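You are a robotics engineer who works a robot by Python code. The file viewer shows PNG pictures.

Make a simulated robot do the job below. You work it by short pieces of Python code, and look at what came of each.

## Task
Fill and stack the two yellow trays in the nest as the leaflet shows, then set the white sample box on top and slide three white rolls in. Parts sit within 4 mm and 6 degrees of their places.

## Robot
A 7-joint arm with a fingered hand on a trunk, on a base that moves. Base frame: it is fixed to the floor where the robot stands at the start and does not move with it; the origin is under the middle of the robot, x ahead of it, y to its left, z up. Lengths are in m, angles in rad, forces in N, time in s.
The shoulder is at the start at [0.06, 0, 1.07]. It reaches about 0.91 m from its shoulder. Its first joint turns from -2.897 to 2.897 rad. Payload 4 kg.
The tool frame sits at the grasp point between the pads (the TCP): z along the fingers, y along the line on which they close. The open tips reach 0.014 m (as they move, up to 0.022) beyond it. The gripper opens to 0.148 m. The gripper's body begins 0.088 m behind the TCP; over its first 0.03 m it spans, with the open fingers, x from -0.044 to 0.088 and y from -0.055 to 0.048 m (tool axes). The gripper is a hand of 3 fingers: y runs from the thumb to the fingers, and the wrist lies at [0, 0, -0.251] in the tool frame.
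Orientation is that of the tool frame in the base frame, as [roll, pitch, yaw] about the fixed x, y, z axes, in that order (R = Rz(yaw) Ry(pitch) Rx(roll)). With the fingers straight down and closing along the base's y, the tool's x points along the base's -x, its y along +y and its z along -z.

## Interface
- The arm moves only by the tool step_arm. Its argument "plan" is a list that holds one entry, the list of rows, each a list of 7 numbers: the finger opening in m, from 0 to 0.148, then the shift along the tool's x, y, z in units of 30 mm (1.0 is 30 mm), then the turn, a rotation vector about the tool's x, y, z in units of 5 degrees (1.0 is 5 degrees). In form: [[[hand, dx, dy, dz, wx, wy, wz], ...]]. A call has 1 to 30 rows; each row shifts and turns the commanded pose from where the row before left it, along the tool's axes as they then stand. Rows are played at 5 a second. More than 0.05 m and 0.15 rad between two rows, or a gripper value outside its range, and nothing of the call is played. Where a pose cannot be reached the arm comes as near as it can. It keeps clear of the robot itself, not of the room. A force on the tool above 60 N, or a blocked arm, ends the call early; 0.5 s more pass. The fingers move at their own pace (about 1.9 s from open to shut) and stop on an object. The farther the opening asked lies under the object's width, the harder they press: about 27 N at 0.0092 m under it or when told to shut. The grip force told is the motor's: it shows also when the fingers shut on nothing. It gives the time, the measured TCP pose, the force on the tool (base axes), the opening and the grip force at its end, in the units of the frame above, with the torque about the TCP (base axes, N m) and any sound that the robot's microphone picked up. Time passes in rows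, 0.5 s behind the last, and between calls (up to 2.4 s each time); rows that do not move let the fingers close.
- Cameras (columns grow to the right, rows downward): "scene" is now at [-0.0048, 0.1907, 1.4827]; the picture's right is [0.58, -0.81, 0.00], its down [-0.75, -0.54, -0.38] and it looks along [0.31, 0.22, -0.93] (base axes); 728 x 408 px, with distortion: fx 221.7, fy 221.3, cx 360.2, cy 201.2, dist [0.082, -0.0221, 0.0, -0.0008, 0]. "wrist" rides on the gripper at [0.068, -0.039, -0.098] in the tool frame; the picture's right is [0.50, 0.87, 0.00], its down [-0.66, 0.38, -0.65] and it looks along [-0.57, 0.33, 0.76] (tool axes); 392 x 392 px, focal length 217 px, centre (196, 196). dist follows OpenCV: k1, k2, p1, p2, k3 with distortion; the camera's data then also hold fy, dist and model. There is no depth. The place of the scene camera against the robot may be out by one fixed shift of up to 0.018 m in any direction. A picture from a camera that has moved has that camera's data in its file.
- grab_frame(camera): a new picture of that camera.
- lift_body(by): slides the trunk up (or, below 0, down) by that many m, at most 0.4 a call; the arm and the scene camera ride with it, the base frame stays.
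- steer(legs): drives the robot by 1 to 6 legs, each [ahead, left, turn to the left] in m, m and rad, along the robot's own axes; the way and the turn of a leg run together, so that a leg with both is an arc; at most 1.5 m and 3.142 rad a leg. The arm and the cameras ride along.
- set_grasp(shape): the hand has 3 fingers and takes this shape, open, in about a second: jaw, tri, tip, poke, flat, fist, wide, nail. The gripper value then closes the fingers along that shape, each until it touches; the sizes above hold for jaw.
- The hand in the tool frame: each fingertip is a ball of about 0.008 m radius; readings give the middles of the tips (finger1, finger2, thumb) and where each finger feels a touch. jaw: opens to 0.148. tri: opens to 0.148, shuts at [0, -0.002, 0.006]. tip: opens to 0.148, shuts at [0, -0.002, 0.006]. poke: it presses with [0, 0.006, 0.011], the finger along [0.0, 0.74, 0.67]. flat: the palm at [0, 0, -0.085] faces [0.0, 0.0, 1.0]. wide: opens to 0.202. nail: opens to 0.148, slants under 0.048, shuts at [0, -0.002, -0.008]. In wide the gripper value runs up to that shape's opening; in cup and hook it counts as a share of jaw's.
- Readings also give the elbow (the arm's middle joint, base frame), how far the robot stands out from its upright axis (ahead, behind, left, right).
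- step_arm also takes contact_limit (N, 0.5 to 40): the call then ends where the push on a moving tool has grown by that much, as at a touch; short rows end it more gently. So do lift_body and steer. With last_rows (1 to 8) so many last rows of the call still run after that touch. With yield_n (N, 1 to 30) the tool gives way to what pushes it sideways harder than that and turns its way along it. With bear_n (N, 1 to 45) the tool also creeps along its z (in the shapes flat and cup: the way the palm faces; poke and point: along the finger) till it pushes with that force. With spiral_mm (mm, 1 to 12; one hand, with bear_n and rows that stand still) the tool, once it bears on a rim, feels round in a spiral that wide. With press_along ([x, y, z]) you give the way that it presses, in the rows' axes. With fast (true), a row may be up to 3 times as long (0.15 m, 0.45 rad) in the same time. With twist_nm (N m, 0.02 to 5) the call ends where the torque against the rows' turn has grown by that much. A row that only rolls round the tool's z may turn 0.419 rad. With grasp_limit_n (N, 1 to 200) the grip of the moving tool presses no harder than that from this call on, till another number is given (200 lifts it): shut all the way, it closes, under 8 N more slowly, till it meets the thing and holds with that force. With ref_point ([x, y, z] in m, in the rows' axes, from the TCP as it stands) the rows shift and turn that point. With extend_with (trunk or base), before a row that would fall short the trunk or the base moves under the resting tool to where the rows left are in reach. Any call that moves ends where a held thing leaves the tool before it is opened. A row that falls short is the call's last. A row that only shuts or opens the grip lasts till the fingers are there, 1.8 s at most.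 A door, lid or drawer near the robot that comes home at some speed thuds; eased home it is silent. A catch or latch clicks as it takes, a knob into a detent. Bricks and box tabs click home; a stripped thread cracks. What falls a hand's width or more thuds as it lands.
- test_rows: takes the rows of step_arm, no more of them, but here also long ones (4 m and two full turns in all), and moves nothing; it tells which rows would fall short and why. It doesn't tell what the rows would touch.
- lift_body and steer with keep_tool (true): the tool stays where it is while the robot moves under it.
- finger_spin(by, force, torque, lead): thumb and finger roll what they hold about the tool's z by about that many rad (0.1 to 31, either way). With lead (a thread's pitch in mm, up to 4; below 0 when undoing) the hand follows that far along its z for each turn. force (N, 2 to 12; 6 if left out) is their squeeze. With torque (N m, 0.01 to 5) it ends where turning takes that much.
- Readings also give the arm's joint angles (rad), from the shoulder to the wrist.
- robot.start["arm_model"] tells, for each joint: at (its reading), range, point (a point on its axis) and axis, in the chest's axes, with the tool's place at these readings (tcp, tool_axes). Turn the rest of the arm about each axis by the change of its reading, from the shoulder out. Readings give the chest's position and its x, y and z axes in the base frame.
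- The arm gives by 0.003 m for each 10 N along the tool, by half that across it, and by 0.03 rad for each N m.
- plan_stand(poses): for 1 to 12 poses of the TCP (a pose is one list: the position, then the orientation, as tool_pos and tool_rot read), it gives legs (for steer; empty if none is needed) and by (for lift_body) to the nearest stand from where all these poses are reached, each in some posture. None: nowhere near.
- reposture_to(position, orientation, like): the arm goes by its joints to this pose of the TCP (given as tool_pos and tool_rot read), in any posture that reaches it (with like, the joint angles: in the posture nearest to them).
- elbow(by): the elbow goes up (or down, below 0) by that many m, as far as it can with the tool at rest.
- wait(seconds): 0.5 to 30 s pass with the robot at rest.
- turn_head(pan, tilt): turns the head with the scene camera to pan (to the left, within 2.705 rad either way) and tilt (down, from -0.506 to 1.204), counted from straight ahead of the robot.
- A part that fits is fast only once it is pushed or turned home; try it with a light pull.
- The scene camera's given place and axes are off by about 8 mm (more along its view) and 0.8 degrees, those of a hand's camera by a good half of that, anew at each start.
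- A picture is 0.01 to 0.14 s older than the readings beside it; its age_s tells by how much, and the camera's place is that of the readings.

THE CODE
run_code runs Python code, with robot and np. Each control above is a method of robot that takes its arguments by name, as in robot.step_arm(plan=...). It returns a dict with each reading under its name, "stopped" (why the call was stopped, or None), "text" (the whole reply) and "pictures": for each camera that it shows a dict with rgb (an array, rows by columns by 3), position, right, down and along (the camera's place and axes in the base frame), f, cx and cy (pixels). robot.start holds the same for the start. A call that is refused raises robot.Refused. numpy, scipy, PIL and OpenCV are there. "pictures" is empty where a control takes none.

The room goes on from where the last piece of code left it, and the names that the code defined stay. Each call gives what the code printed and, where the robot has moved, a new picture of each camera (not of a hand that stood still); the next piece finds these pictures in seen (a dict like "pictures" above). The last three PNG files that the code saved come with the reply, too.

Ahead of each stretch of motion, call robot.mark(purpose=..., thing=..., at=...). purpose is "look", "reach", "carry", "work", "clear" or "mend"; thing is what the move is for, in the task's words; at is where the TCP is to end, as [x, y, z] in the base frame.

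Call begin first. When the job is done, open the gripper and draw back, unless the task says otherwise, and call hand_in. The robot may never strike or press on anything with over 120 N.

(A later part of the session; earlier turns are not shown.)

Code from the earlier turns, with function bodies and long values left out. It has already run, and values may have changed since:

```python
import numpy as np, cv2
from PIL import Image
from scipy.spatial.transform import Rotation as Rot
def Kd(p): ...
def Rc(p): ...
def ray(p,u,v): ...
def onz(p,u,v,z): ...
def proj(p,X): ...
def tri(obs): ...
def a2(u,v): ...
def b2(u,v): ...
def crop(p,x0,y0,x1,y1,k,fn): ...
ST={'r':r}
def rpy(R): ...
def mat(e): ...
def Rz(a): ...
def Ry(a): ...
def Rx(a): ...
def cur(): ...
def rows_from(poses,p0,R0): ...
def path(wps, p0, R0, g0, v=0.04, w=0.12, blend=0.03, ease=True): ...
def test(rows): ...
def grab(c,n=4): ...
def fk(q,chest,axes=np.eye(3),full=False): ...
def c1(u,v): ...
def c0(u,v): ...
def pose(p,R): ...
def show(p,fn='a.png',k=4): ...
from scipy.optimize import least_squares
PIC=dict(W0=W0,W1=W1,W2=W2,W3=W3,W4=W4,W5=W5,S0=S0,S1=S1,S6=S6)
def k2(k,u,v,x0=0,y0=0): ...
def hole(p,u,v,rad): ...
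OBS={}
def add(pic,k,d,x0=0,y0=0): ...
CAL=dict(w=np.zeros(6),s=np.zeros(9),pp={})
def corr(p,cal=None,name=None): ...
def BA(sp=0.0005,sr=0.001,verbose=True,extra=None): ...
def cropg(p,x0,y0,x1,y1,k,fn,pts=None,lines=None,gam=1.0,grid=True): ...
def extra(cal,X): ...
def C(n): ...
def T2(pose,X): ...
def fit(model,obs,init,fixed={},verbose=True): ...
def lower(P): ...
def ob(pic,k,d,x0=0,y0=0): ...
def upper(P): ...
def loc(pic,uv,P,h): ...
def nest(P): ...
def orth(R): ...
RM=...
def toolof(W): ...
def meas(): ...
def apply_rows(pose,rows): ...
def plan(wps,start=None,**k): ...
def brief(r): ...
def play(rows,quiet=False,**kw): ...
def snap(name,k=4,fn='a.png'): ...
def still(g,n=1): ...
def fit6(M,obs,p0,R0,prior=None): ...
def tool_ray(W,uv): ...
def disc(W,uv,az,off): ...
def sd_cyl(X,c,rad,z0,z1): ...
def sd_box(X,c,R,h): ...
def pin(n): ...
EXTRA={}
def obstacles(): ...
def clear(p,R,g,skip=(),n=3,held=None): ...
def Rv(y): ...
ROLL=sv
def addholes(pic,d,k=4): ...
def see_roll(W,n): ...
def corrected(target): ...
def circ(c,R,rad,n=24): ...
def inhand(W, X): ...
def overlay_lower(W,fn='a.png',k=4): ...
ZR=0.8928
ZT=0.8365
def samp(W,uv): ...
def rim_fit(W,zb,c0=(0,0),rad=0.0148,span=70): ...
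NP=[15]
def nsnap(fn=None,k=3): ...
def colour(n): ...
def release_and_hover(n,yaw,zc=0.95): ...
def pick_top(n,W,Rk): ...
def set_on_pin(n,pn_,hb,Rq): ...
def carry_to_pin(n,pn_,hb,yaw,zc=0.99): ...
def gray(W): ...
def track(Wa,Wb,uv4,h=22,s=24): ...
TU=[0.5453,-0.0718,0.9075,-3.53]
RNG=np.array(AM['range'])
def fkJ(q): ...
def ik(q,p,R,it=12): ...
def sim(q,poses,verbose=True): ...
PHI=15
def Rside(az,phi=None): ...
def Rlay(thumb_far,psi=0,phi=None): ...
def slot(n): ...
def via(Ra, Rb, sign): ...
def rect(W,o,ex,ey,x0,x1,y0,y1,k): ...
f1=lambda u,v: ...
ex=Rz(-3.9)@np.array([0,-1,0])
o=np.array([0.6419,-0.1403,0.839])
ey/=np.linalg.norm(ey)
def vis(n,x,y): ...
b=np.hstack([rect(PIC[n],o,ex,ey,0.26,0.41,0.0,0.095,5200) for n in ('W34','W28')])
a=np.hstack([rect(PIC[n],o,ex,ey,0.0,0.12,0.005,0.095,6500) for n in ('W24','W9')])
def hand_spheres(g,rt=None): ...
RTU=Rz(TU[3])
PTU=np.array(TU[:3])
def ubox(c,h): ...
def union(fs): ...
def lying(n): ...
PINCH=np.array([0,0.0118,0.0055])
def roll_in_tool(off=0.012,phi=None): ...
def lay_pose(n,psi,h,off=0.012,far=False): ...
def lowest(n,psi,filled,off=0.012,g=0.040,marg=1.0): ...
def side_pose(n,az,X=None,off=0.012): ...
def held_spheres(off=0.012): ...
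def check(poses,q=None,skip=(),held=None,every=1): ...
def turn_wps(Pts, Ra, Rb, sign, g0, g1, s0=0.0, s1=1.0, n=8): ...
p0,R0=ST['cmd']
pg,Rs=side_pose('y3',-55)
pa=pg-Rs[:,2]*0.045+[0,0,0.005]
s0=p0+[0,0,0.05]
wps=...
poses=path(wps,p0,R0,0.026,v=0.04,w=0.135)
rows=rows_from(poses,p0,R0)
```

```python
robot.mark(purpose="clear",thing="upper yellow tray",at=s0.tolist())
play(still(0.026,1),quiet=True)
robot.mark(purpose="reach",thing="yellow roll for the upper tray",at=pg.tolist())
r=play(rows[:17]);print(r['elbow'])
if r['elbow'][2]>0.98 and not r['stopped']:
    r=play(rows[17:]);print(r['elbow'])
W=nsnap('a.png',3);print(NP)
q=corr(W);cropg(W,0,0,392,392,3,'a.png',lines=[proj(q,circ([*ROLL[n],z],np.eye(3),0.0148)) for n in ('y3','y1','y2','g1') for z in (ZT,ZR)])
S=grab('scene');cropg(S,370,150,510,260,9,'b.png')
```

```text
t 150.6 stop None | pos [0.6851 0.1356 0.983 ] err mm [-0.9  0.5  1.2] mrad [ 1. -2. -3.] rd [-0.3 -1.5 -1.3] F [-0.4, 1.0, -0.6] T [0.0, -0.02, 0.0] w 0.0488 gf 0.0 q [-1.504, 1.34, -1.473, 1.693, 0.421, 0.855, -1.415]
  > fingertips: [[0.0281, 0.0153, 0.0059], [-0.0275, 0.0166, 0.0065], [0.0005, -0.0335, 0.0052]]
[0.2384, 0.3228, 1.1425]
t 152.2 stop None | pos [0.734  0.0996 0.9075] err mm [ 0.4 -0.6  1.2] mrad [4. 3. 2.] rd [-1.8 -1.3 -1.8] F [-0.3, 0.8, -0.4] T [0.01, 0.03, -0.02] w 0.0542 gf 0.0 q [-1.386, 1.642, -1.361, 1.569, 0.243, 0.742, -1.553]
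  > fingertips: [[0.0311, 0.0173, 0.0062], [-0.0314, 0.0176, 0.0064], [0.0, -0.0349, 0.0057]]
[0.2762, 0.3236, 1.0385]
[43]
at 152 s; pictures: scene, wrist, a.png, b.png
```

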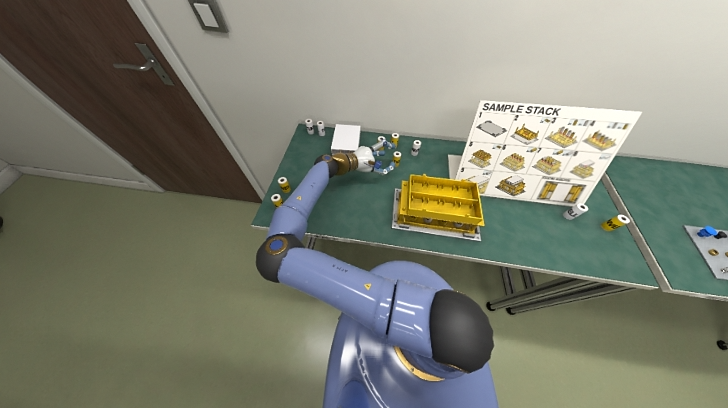

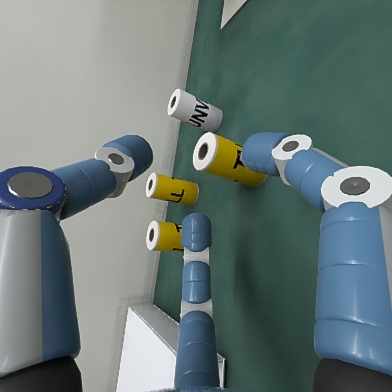

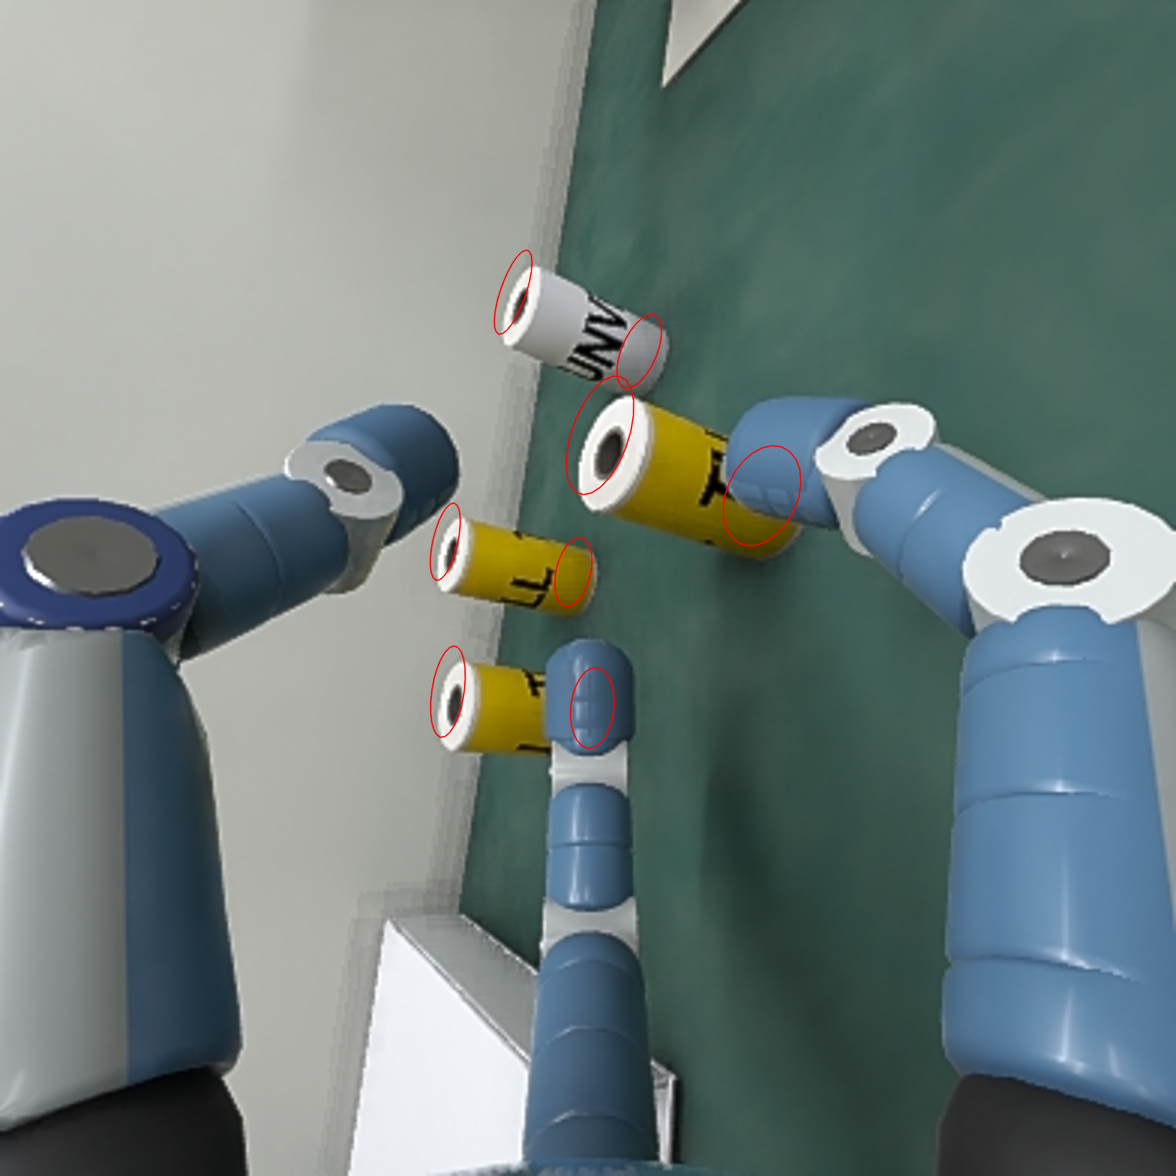

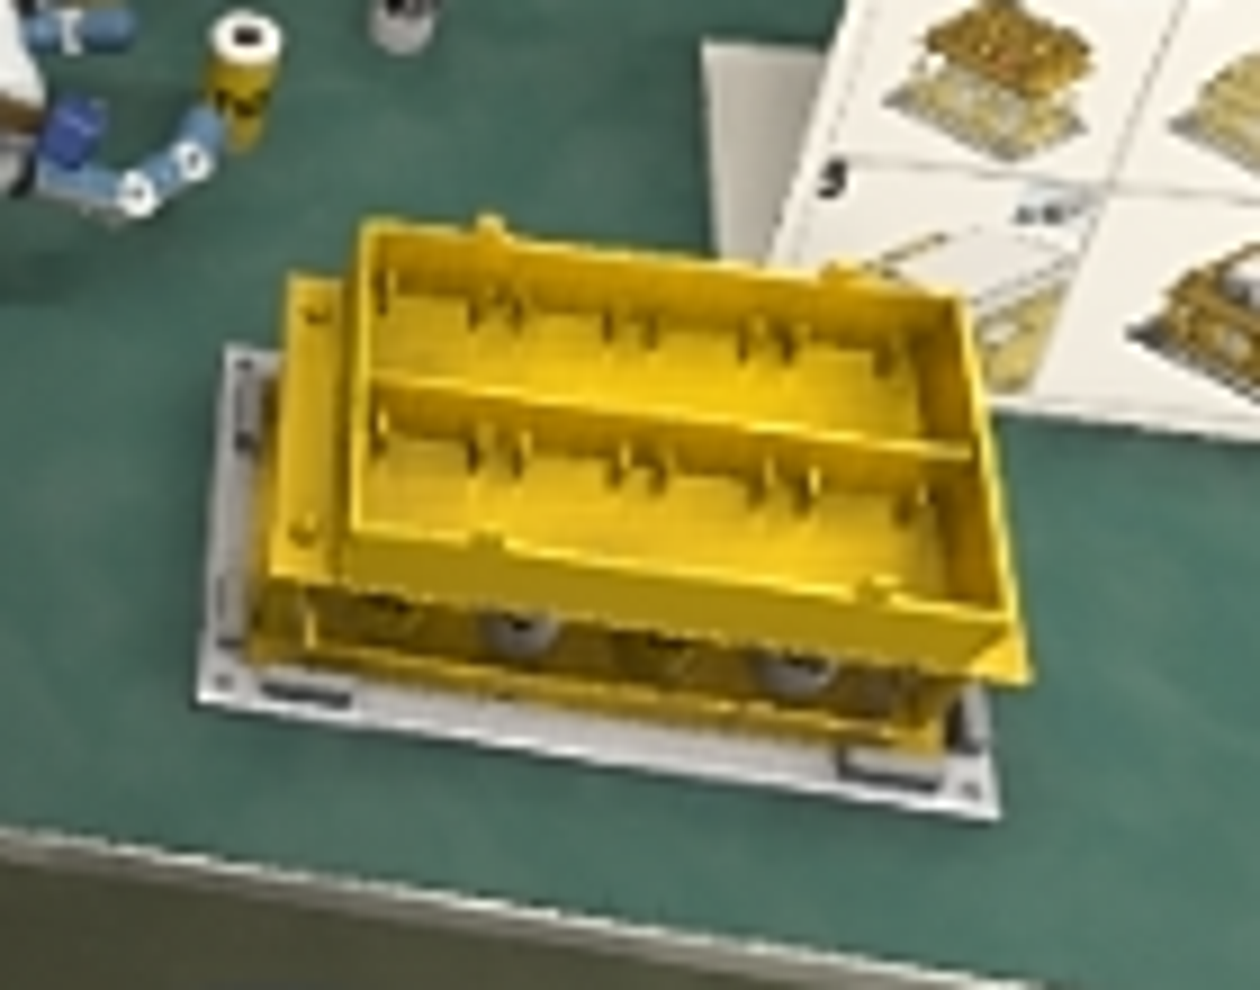

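```python
add('W43',3,dict(y3=(609,453),g1=(519,306),y2=(451,554),y1=(456,705),lF=(663,88),bxBR2=(386,920)))
add('W1',1,dict(lA=f1(314,1232),lB=f1(367,866)));add('W3',4,dict(lA=(908,968),lB=(1058,1240)))
addholes('W40',dict(y2=(1057,1133),g1=(886,1203)))
for n in ('W16','W17','W19','W20','W22','W23','W25','W26','W28','W29','W31','W32','W34','W35'): pass
PT=BA(sp=0.0007,sr=0.0015,extra=extra)
for n in ('y3','y1','y2','g1','qBL','urBR','uBR','FL','BR','sBL','sFL','bxBR2','bxFR','bxFL','bxBL','y5','y6','y10','g4','w1','w2'): print(n,PT[n])
print('camera offset in tool',RM@CAL['w'][:3])
```

```text
cost 131.17285834940978 543
w [ 0.0005 -0.0004  0.004  -0.0047 -0.0037  0.0013] +- [0.0004 0.0005 0.0007 0.0009 0.001  0.001 ]
s [ 0.007   0.0054 -0.0046  0.0067  0.0157  0.0013 -0.001   0.0015 -0.0015]
S0 [ 0.1323 -0.0382  0.0194 -0.2052 -0.6531 -0.2869] rms 0.21 [('urBL', [0.0, -0.7])]
S1 [-0.1374  0.0453 -0.0268  0.3208  0.3613  0.282 ] rms 0.15 []
W0 [-0.0465  0.1984  0.1031  0.8706  0.6408  1.427 ] rms 0.27 [('bxFR', [-0.9, -0.6])]
W1 [-0.4317  0.0239  0.1554  0.1115  0.1477  0.2205] rms 0.1 []
W10 [-0.6076 -0.5093  0.269  -0.383   0.5306 -0.1921] rms 0.07 []
W11 [ 0.0255 -0.0495 -0.2535  0.2803  0.0909 -0.5734] rms 0.08 []
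W12 [ 0.1908 -0.3144 -0.5648  0.1496 -0.3778  0.3477] rms 0.06 []
W13 [ 0.0116  1.0881 -0.7651  0.4986 -0.2154  0.3684] rms 0.29 [('FL', [0.2, -1.0]), ('y4', [-0.7, 0.0])]
W2 [ 0.8628 -0.6272 -0.1251  1.123  -1.0788 -0.7964] rms 0.12 []
W3 [ 0.8308  0.2975 -0.4361  0.99    0.6133 -0.906 ] rms 0.2 []
W37 [ 0.0015  0.4653 -0.1754  0.1423 -0.845  -0.1585] rms 0.22 []
W38 [-0.7434  0.1161 -0.1959 -0.9212  0.6124  1.1862] rms 0.1 []
W4 [ 0.2601 -0.3377  0.9693 -1.9296  0.1768 -1.4044] rms 0.22 [('BL', [0.0, -0.8])]
W40 [ 0.2714 -0.0371  0.247  -0.5261 -0.4042  0.5232] rms 0.1 []
W43 [-0.1509 -0.144   0.3615 -0.8691  0.1626 -0.4421] rms 0.14 []
W5 [-0.4035 -0.3009 -0.0381 -0.8536  1.1312  0.3014] rms 0.22 []
W8 [ 0.0169  0.2806  0.5201 -0.2155 -0.3406 -0.5978] rms 0.36 []
y3 [0.7599 0.0636 0.8894]
y1 [0.8384 0.1273 0.8892]
y2 [0.8631 0.0723 0.8894]
g1 [ 0.8296 -0.0142  0.8894]
qBL [0.5994 0.0389 0.9151]
urBR [0.7366 0.1754 0.8721]
uBR [0.734  0.1543 0.8365]
FL [0.4721 0.0729 0.84  ]
BR [ 0.6172 -0.2143  0.84  ]
sBL [0.6251 0.056  0.8404]
sFL [0.4799 0.0646 0.8413]
bxBR2 [0.9294 0.2203 0.8711]
bxFR [0.7826 0.2169 0.869 ]
bxFL [0.7753 0.3232 0.8731]
bxBL [0.9279 0.3244 0.872 ]
y5 [0.5921 0.4584 0.8891]
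y6 [0.52   0.4597 0.8893]
y10 [ 0.5492 -0.6045  0.8893]
g4 [ 0.5803 -0.5047  0.8893]
w1 [0.9113 0.4369 0.8893]
w2 [0.9046 0.3867 0.8892]
camera offset in tool [-0.0017  0.0016  0.0034]
at 152 s; pictures: none, as the robot has not moved
```

```python
ZT=0.8331;ZR=0.8893;TL=[0.545,-0.0711,0.8401,-3.55];TU=[0.5453,-0.0714,0.9041,-3.53]
RTU=Rz(TU[3]);PTU=np.array(TU[:3])
for n in ROLL: ROLL[n]=PT[n][:2].copy()
res=[]
for n in ('W11','W17','W20','W23','W26','W29','W32','W35'):
    Wg=PIC[n];p,R=toolof(Wg);q=corr(Wg);X=p+R@[-0.002,0.0013,0];X[2]=ZR
    uv=hole(Wg,*proj(q,X)[0],0.0085*217/0.118);Xt=R.T@(onz(q,*uv,ZR)-p)
    ft=np.array(Wg['r']['fingertips'])[:,:2]
    A=2*(ft[1:]-ft[0]);b=(ft[1:]**2).sum(1)-(ft[0]**2).sum();c=np.linalg.solve(A,b)
    res.append(Xt[:2]-c);print(n,(Xt*1000).round(1),(c*1000).round(1))
FO=np.array([*np.mean(res,0),0]);print(FO*1000,np.std(res,0)*1000)
PINCH=np.array([0,0.0118,0.0055])+FO
W=PIC['W43'];q=corr(W)
X=onz(q,*OBS[('W43','y3')],ZR);print(X,ROLL['y3'])
cropg(W,0,0,392,392,3,'a.png',lines=[proj(q,circ([*ROLL[n],z],np.eye(3),0.0148)) for n in ('y3','y1','y2','g1') for z in (ZT,ZR)])
```

```text
W11 [-0.7  1.9 -0.8] [0.7 1. ]
W17 [-0.3  2.4  0.8] [-0.   2.5]
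W20 [-0.5  0.3 -0. ] [ 1.2 -0.7]
W23 [-0.8  0.7 -1.2] [ 0.3 -0.4]
W26 [-3.2  0.7 -0.1] [-1.4 -0.5]
W29 [-1.7 -0.3 -2.4] [-0.3 -0.7]
W32 [-1.8  1.4 -1.9] [-1.3  0.4]
W35 [-2.   1.4 -0.5] [-1.7  0.1]
[-1.0553  0.871   0.    ] [0.578  0.4626]
[0.7595 0.0641 0.8893] [0.7599 0.0636]
at 152 s; pictures: a.png
```

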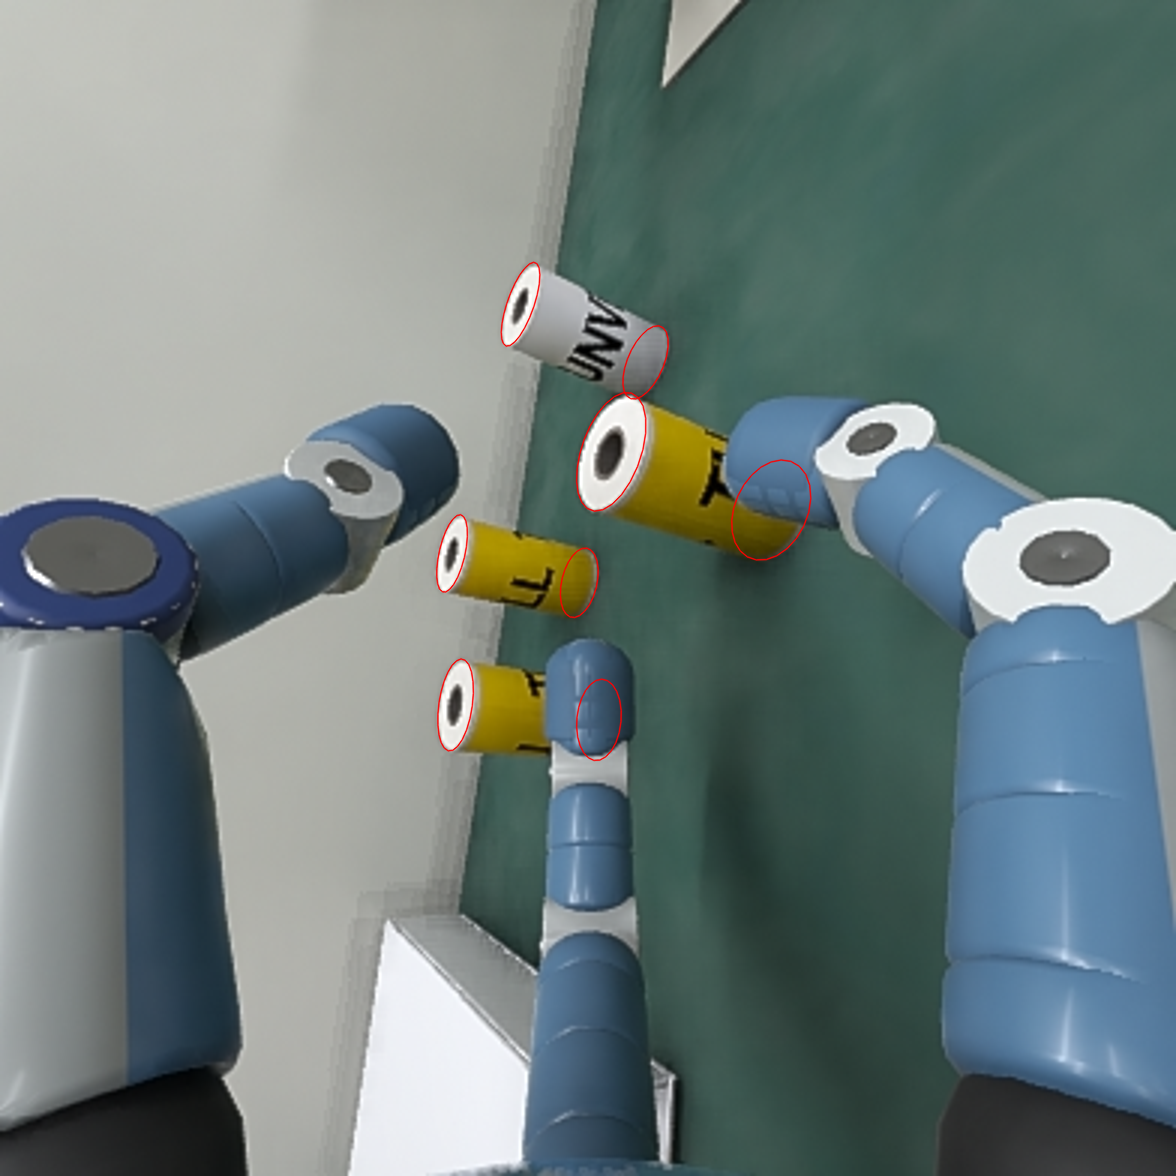

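```python
pg,Rs=side_pose('y3',-55,X)
t=corrected(pg)
rows=plan([(t-Rs[:,2]*0.02,Rs,0.054),(t,Rs,0.052)],v=0.012,blend=0.008)
r=play(rows)
Wpre=nsnap('b.png',3)
r=play(still(0.031,3),grasp_limit_n=15)
W=nsnap('a.png',3)
```

```text
t 153.7 stop None | pos [0.7586 0.067  0.8858] err mm [ 1.5  1.3 -0.1] mrad [6. 2. 1.] rd [-1.7 -2.  -0.8] F [-0.4, -0.2, -0.1] T [-0.03, -0.01, 0.04] w 0.0526 gf 0.0 q [-1.295, 1.676, -1.34, 1.543, 0.241, 0.667, -1.536]
  > fingertips: [[0.0296, 0.0166, 0.0057], [-0.029, 0.0173, 0.0061], [0.0, -0.0341, 0.0062]]
t 155.8 stop None | pos [0.7584 0.0672 0.8861] err mm [1.3 1.5 0.3] mrad [6. 2. 1.] rd [-1.6 -2.1 -0.9] F [0.9, -0.2, 0.4] T [0.02, 0.0, -0.01] w 0.0317 gf 0.0 q [-1.295, 1.676, -1.34, 1.545, 0.241, 0.665, -1.536]
  > mean force: [0.01, 0.04, -0.04]
  > fingertips: [[0.0211, 0.0132, 0.0053], [-0.0205, 0.0134, 0.0065], [-0.0003, -0.0246, 0.0059]]
  > touch: [[0.0144, 0.0116, 0.0076], [-0.013, 0.0127, 0.008], -]
at 156 s; pictures: scene, wrist, b.png, a.png
```

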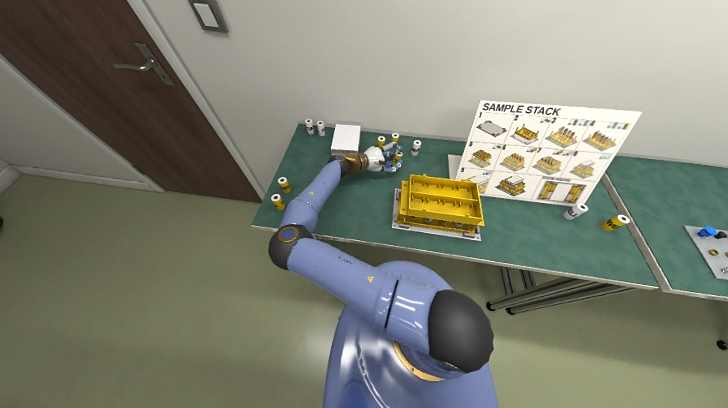

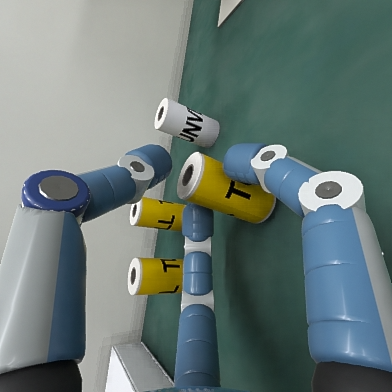

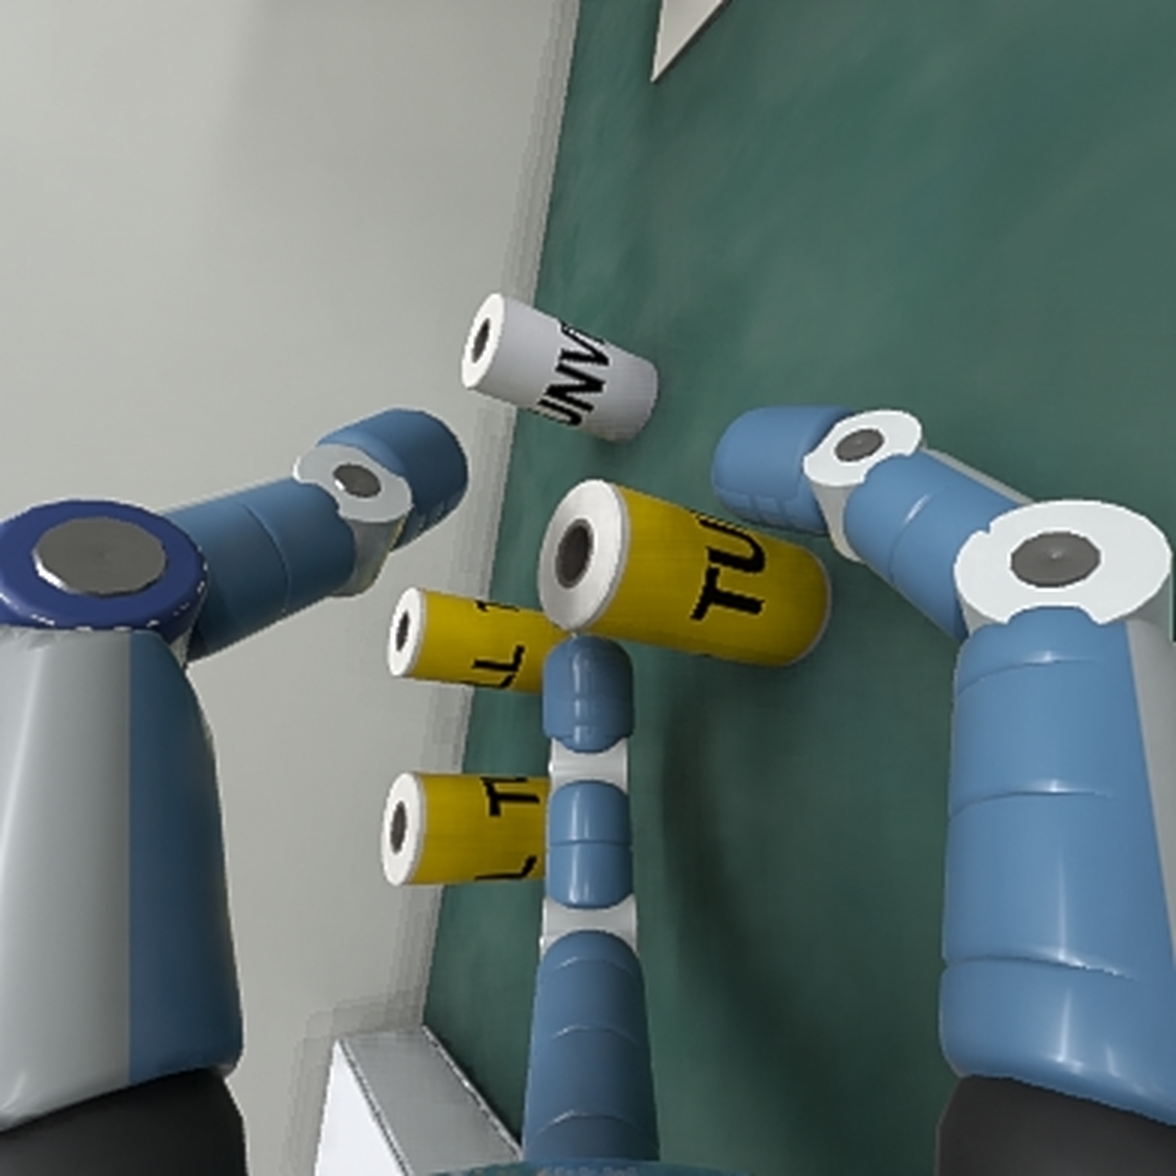

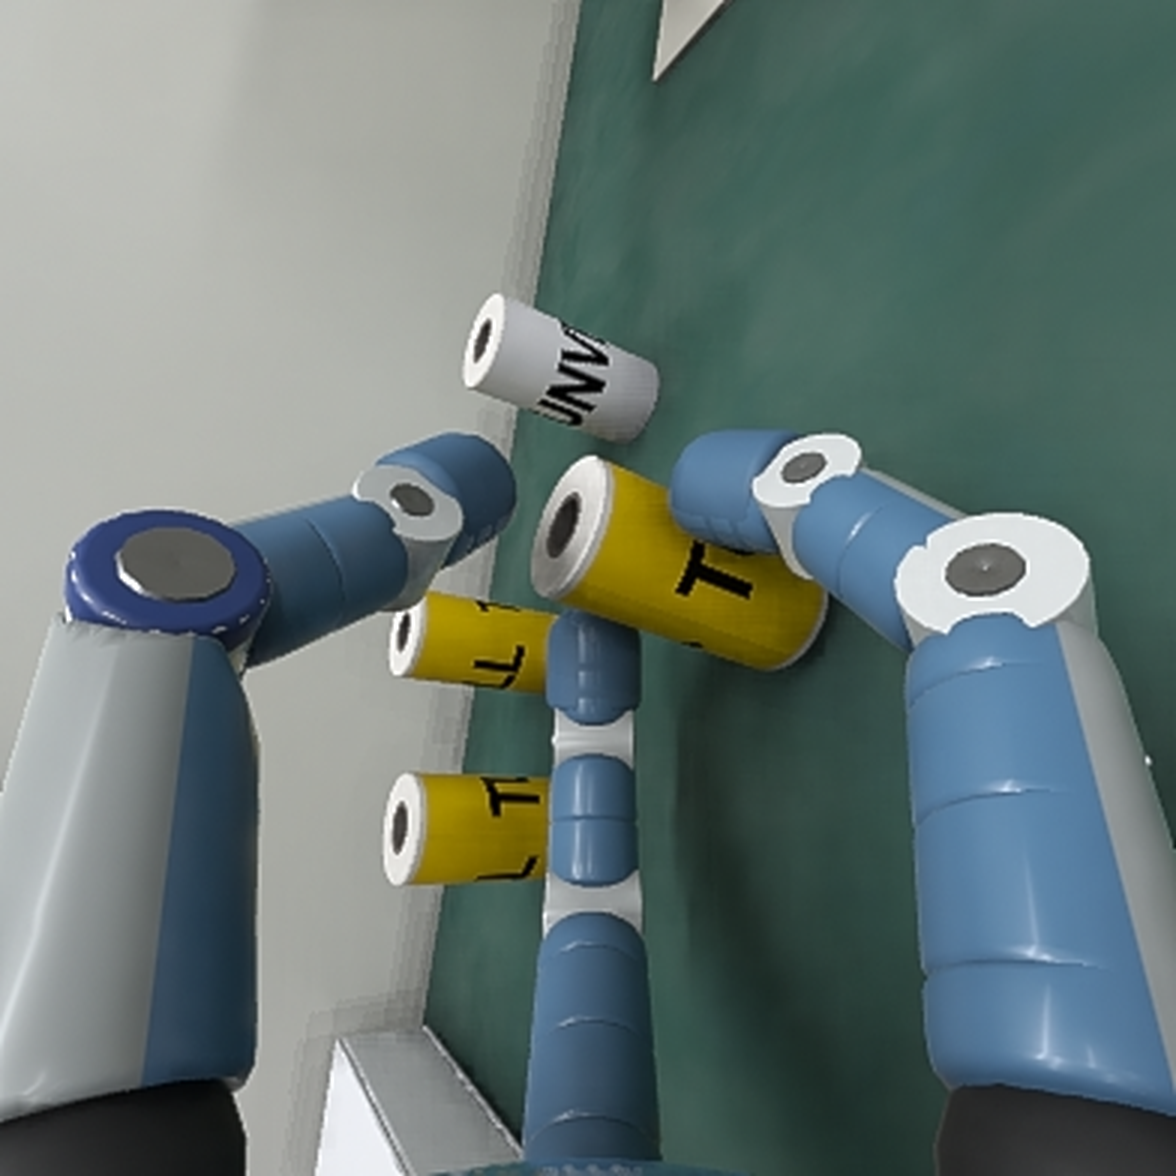

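```python
from scipy.optimize import minimize
RL_,RR_=0.0563,0.0148
def frame_from(a):
    a=a/np.linalg.norm(a);e1=np.cross(a,[1,0.01,0.02]);e1/=np.linalg.norm(e1);return np.stack([e1,np.cross(a,e1),a],1)
def cyl_edges(o,c,a):
    # outline points of a roll (centre c, axis a toward the seen end) with outward directions, seen from o
    F=frame_from(a);a=F[:,2];th=np.linspace(0,2*np.pi,36,endpoint=False);E=np.outer(np.cos(th),F[:,0])+np.outer(np.sin(th),F[:,1])
    P=[];N=[]
    for sgn in (1,-1):
        ce=c+a*sgn*RL_/2;facing=(o-ce)@a*sgn>0
        for e in E:
            x=ce+e*RR_;side=(o-x)@e>0
            if facing or side: P.append(x);N.append(e if facing else a*sgn)
            if facing: P.append(ce+e*0.0062);N.append(e)
    v=o-c;v=v-a*(v@a);d=np.linalg.norm(v);v/=d;w=np.cross(a,v);ca=RR_/d
    for sg in (1,-1):
        e=v*ca+w*sg*np.sqrt(1-ca*ca)
        for s_ in np.linspace(-0.46,0.46,16): P.append(c+a*s_*RL_+e*RR_);N.append(e)
    return np.array(P),np.array(N)
def cyl_fit(W,c0,a0,fn=None,k=6,rng=6,prior=(0.006,0.25)):
    q=corr(W);o=q['position'];c=np.array(c0,float);a=np.array(a0,float);im=W['rgb'].astype(float)
    for it,rg in enumerate((rng,rng*0.6,2.5,2,1.5)):
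        P,N=cyl_edges(o,c,a);uv=proj(q,P);n2=proj(q,P+N*0.0005)-uv;n2/=np.linalg.norm(n2,axis=1,keepdims=True)+1e-9
        # true normals of the outline in the picture
        ts=np.arange(-rg,rg+0.01,0.25);S=uv[:,None]+ts[None,:,None]*n2[:,None]
        A,B=samp(W,S-0.7*n2[:,None]),samp(W,S+0.7*n2[:,None]);G=np.linalg.norm(A-B,axis=2)*np.exp(-(ts/rg)**2*0.7)
        blue=(A[...,2]>A[...,0]*1.35+8)&(A[...,2]>A[...,1]*1.08)|(B[...,2]>B[...,0]*1.35+8)&(B[...,2]>B[...,1]*1.08)
        G[blue]=0;j=G.argmax(1);ok=(G.max(1)>14)&(blue.mean(1)<0.5);tg=uv+ts[j][:,None]*n2
        F=frame_from(a);Pl=(P-c)@F;c1,a1=c.copy(),a.copy()
        def f(x):
            Rr=Rot.from_rotvec(F[:,0]*x[3]+F[:,1]*x[4]).as_matrix()
            e=((proj(q,Pl@(Rr@F).T+c1+x[:3])-tg)*n2).sum(1)[ok]
            return np.concatenate([e,(c1+x[:3]-c0)/prior[0],(Rr@a1-a0)/prior[1]])
        x=least_squares(f,np.zeros(5),loss='cauchy',f_scale=0.6,x_scale=[.001]*3+[.03]*2).x
        c=c1+x[:3];a=Rot.from_rotvec(F[:,0]*x[3]+F[:,1]*x[4]).as_matrix()@a1
    res=f(x)[:-6]
    if fn:
        P,N=cyl_edges(o,c,a);u0=proj(q,c)[0];x0=int(np.clip(u0[0]-90,0,212));y0=int(np.clip(u0[1]-90,0,212))
        cropg(W,x0,y0,x0+180,y0+180,k,fn,pts=proj(q,P))
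    return c,a,(int(ok.sum()),round(float(np.median(np.abs(res))),2))
for Wx,fn,a0 in ((Wpre,'b.png',[0,0,1.]),(W,'a.png',[0.06,-0.09,1.])):
    c,a,qq=cyl_fit(Wx,np.array([*ROLL['y3'],ZT+0.0283])+np.array(a0)*[1,1,0]*0.03,np.array(a0),fn);p,R=toolof(Wx)
    print(c,a,qq,'tool',(R.T@(c-p)*1000).round(1),R.T@a,'at pinch',((R.T@(c+a*0.012-p)-FO)*1000).round(1))
```

```text
[0.7637 0.0644 0.8581] [-0.0171  0.0019  0.9999] (117, 0.24) tool [-2.6 25.4 12.3] [ 0.0109 -0.9613 -0.2754] at pinch [-1.4 13.   9. ]
[0.7624 0.0626 0.8608] [ 0.0757 -0.1253  0.9951] (105, 0.32) tool [-0.6 22.8 12.6] [ 0.0079 -0.9983 -0.1223] at pinch [ 0.6  9.9 11.1]
at 156 s; pictures: b.png, a.png
```

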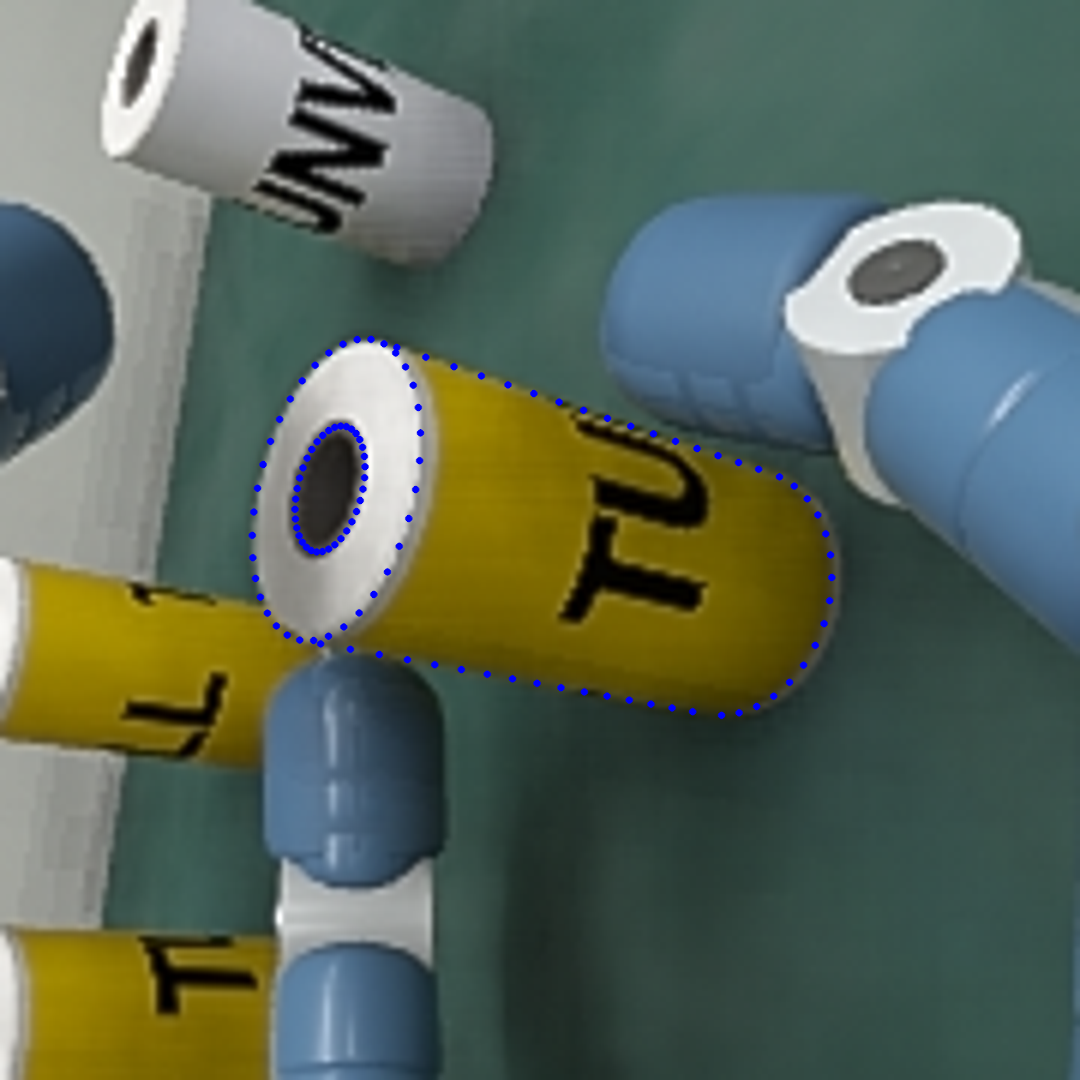

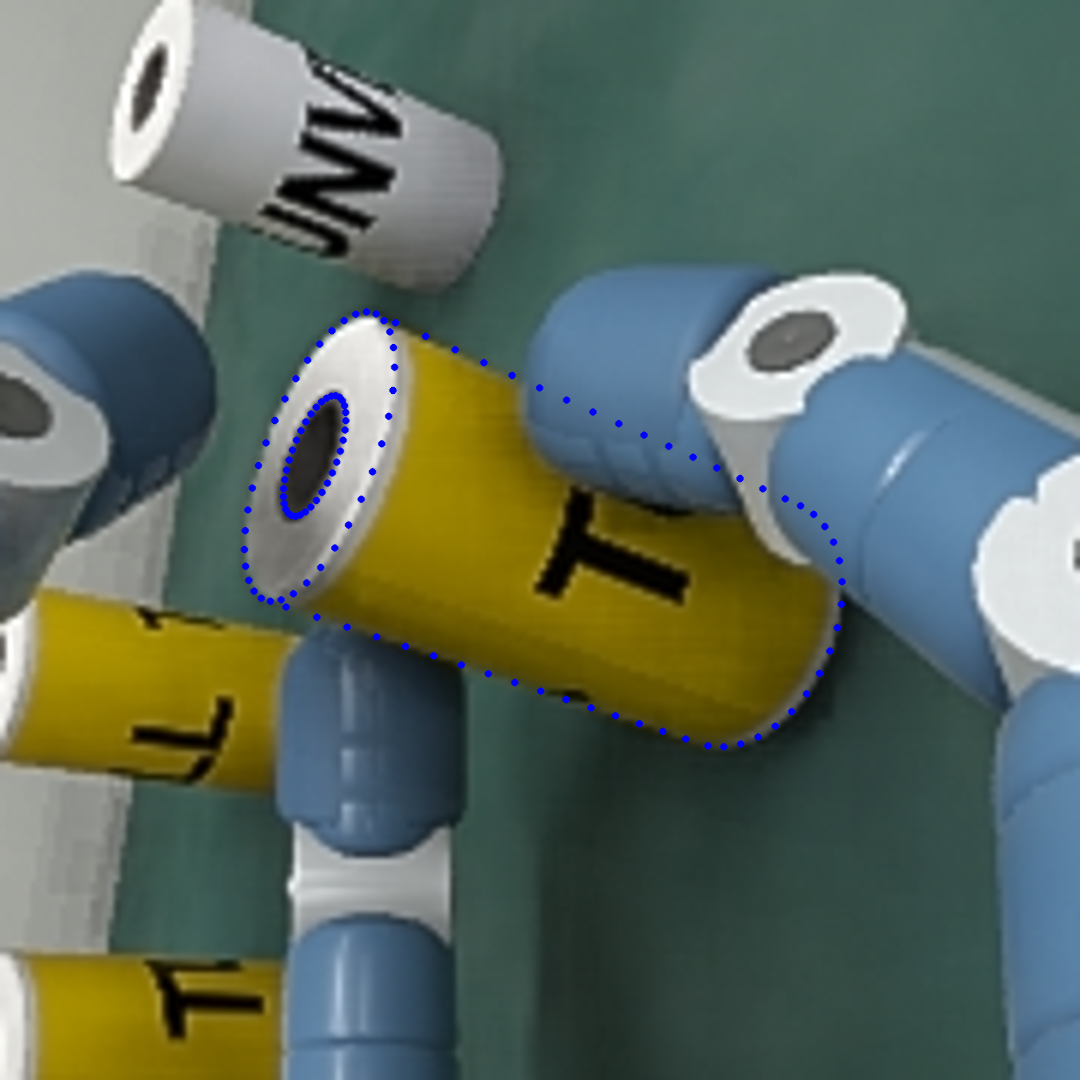

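```python
r=play(still(0.027,3),grasp_limit_n=15)
W=nsnap('b.png',3)
c,a,qq=cyl_fit(W,c,a/np.linalg.norm(a),'a.png');p,R=toolof(W)
print(c,a,qq,'tool',(R.T@(c-p)*1000).round(1),R.T@a,'at pinch',((R.T@(c+a*0.012-p)-FO)*1000).round(1))
```

```text
t 157.1 stop None | pos [0.7584 0.0671 0.8861] err mm [1.3 1.4 0.3] mrad [6. 2. 1.] rd [-1.6 -2.1 -0.8] F [-0.8, -0.2, -0.4] T [-0.01, 0.0, -0.02] w 0.0266 gf 0.1 q [-1.295, 1.676, -1.34, 1.545, 0.241, 0.665, -1.536]
  > mean force: [0.02, -0.17, -0.23]
  > fingertips: [[0.0189, 0.0112, 0.0062], [-0.0181, 0.0103, 0.0059], [0.0004, -0.0218, 0.0063]]
[0.7633 0.0636 0.8637] [ 0.0271 -0.0556  0.9981] (13, 0.29) tool [-1.9 20.2 11.4] [ 0.0077 -0.9788 -0.2049] at pinch [-0.8  7.6  9. ]
at 157 s; pictures: scene, wrist, b.png, a.png
```

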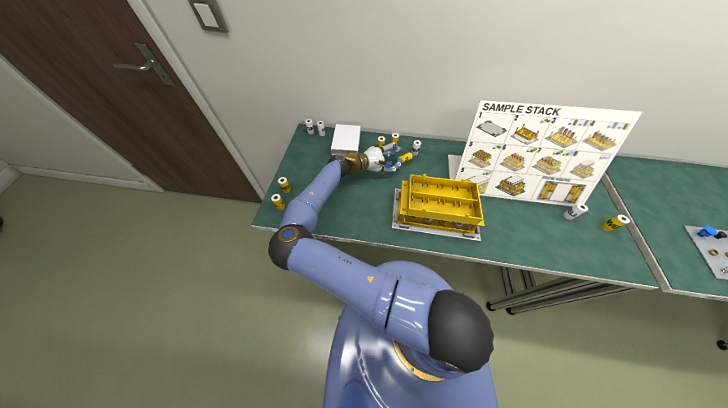

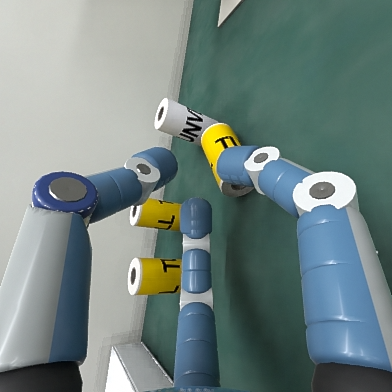

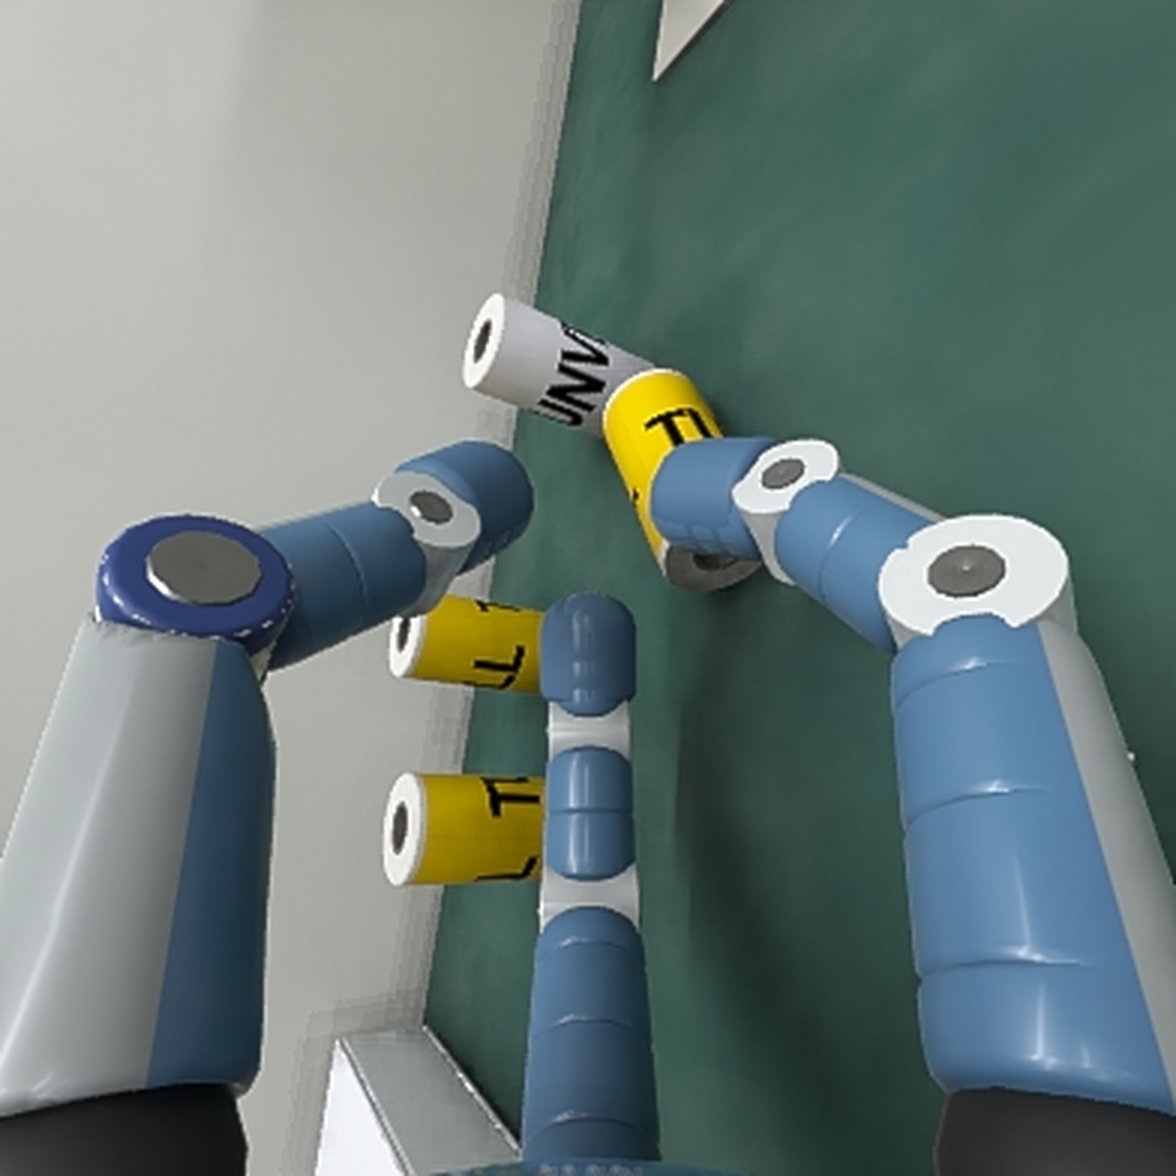

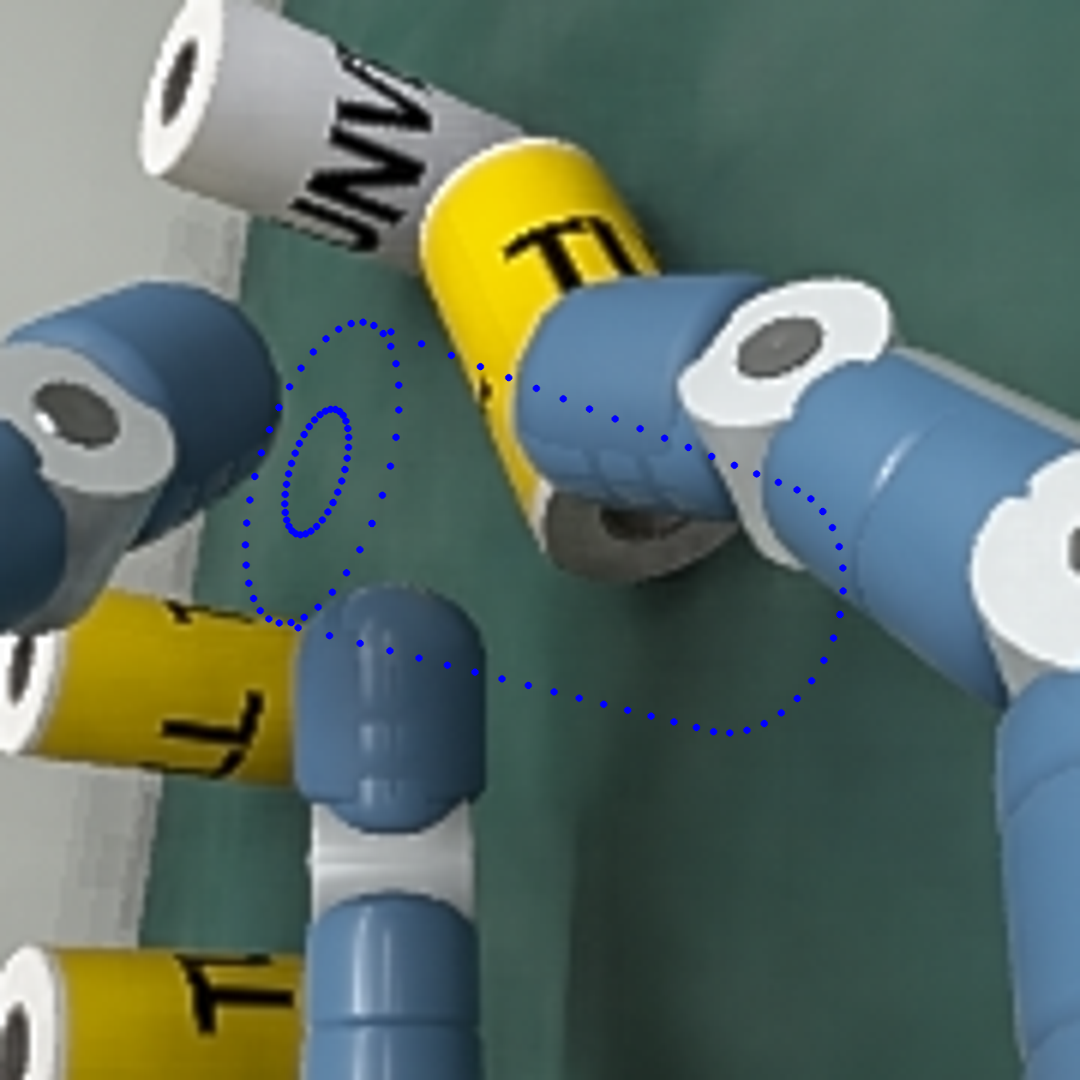

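```python
W2_=grab('wrist');print('picture change',np.abs(W2_['rgb'].astype(float)-W['rgb']).max(2).mean())
# size of a roll from the known standing ones
def lie_fit(W,c0,az0,fn=None):
    best=None
    a=np.array([np.cos(np.radians(az0)),np.sin(np.radians(az0)),0])
    return cyl_fit(W,np.array([c0[0],c0[1],ZT+RR_]),a,fn)
for RR_ in (0.0142,0.0145,0.0148):
    c,a,qq=cyl_fit(Wpre,np.array([0.7599,0.0636,ZT+0.0282]),np.array([0,0,1.]));print(RR_,c,a,qq)
RR_=0.0145
S=grab('scene');q=corr(S)
cropg(S,380,130,440,180,16,'b.png')
qw=corr(W2_);e1=onz(qw,*k2(3,712,553),ZT+RR_);print('near end',e1)
e2=onz(qw,*k2(3,662,413),ZT+RR_);print('far end',e2)
cc=(e1+e2)/2;az=np.degrees(np.arctan2(*(e1-e2)[[1,0]]));print(cc,az)
c,a,qq=lie_fit(W2_,cc,az,'a.png');print(c,a,qq)
```

```text
picture change 8.423586526447314
0.0142 [0.7612 0.0653 0.8599] [-0.0361  0.0017  0.9993] (117, 0.26)
0.0145 [0.7624 0.0648 0.8591] [-0.0276  0.0032  0.9996] (117, 0.26)
0.0148 [0.7637 0.0644 0.8581] [-0.0167  0.0017  0.9999] (117, 0.25)
near end [0.7674 0.0551 0.8476]
far end [0.7911 0.0113 0.8476]
[0.7792 0.0332 0.8476] 118.40678220959956
[0.786  0.0299 0.8434] [-0.5531  0.8319 -0.0448] (83, 0.24)
at 157 s; pictures: b.png, a.png
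```

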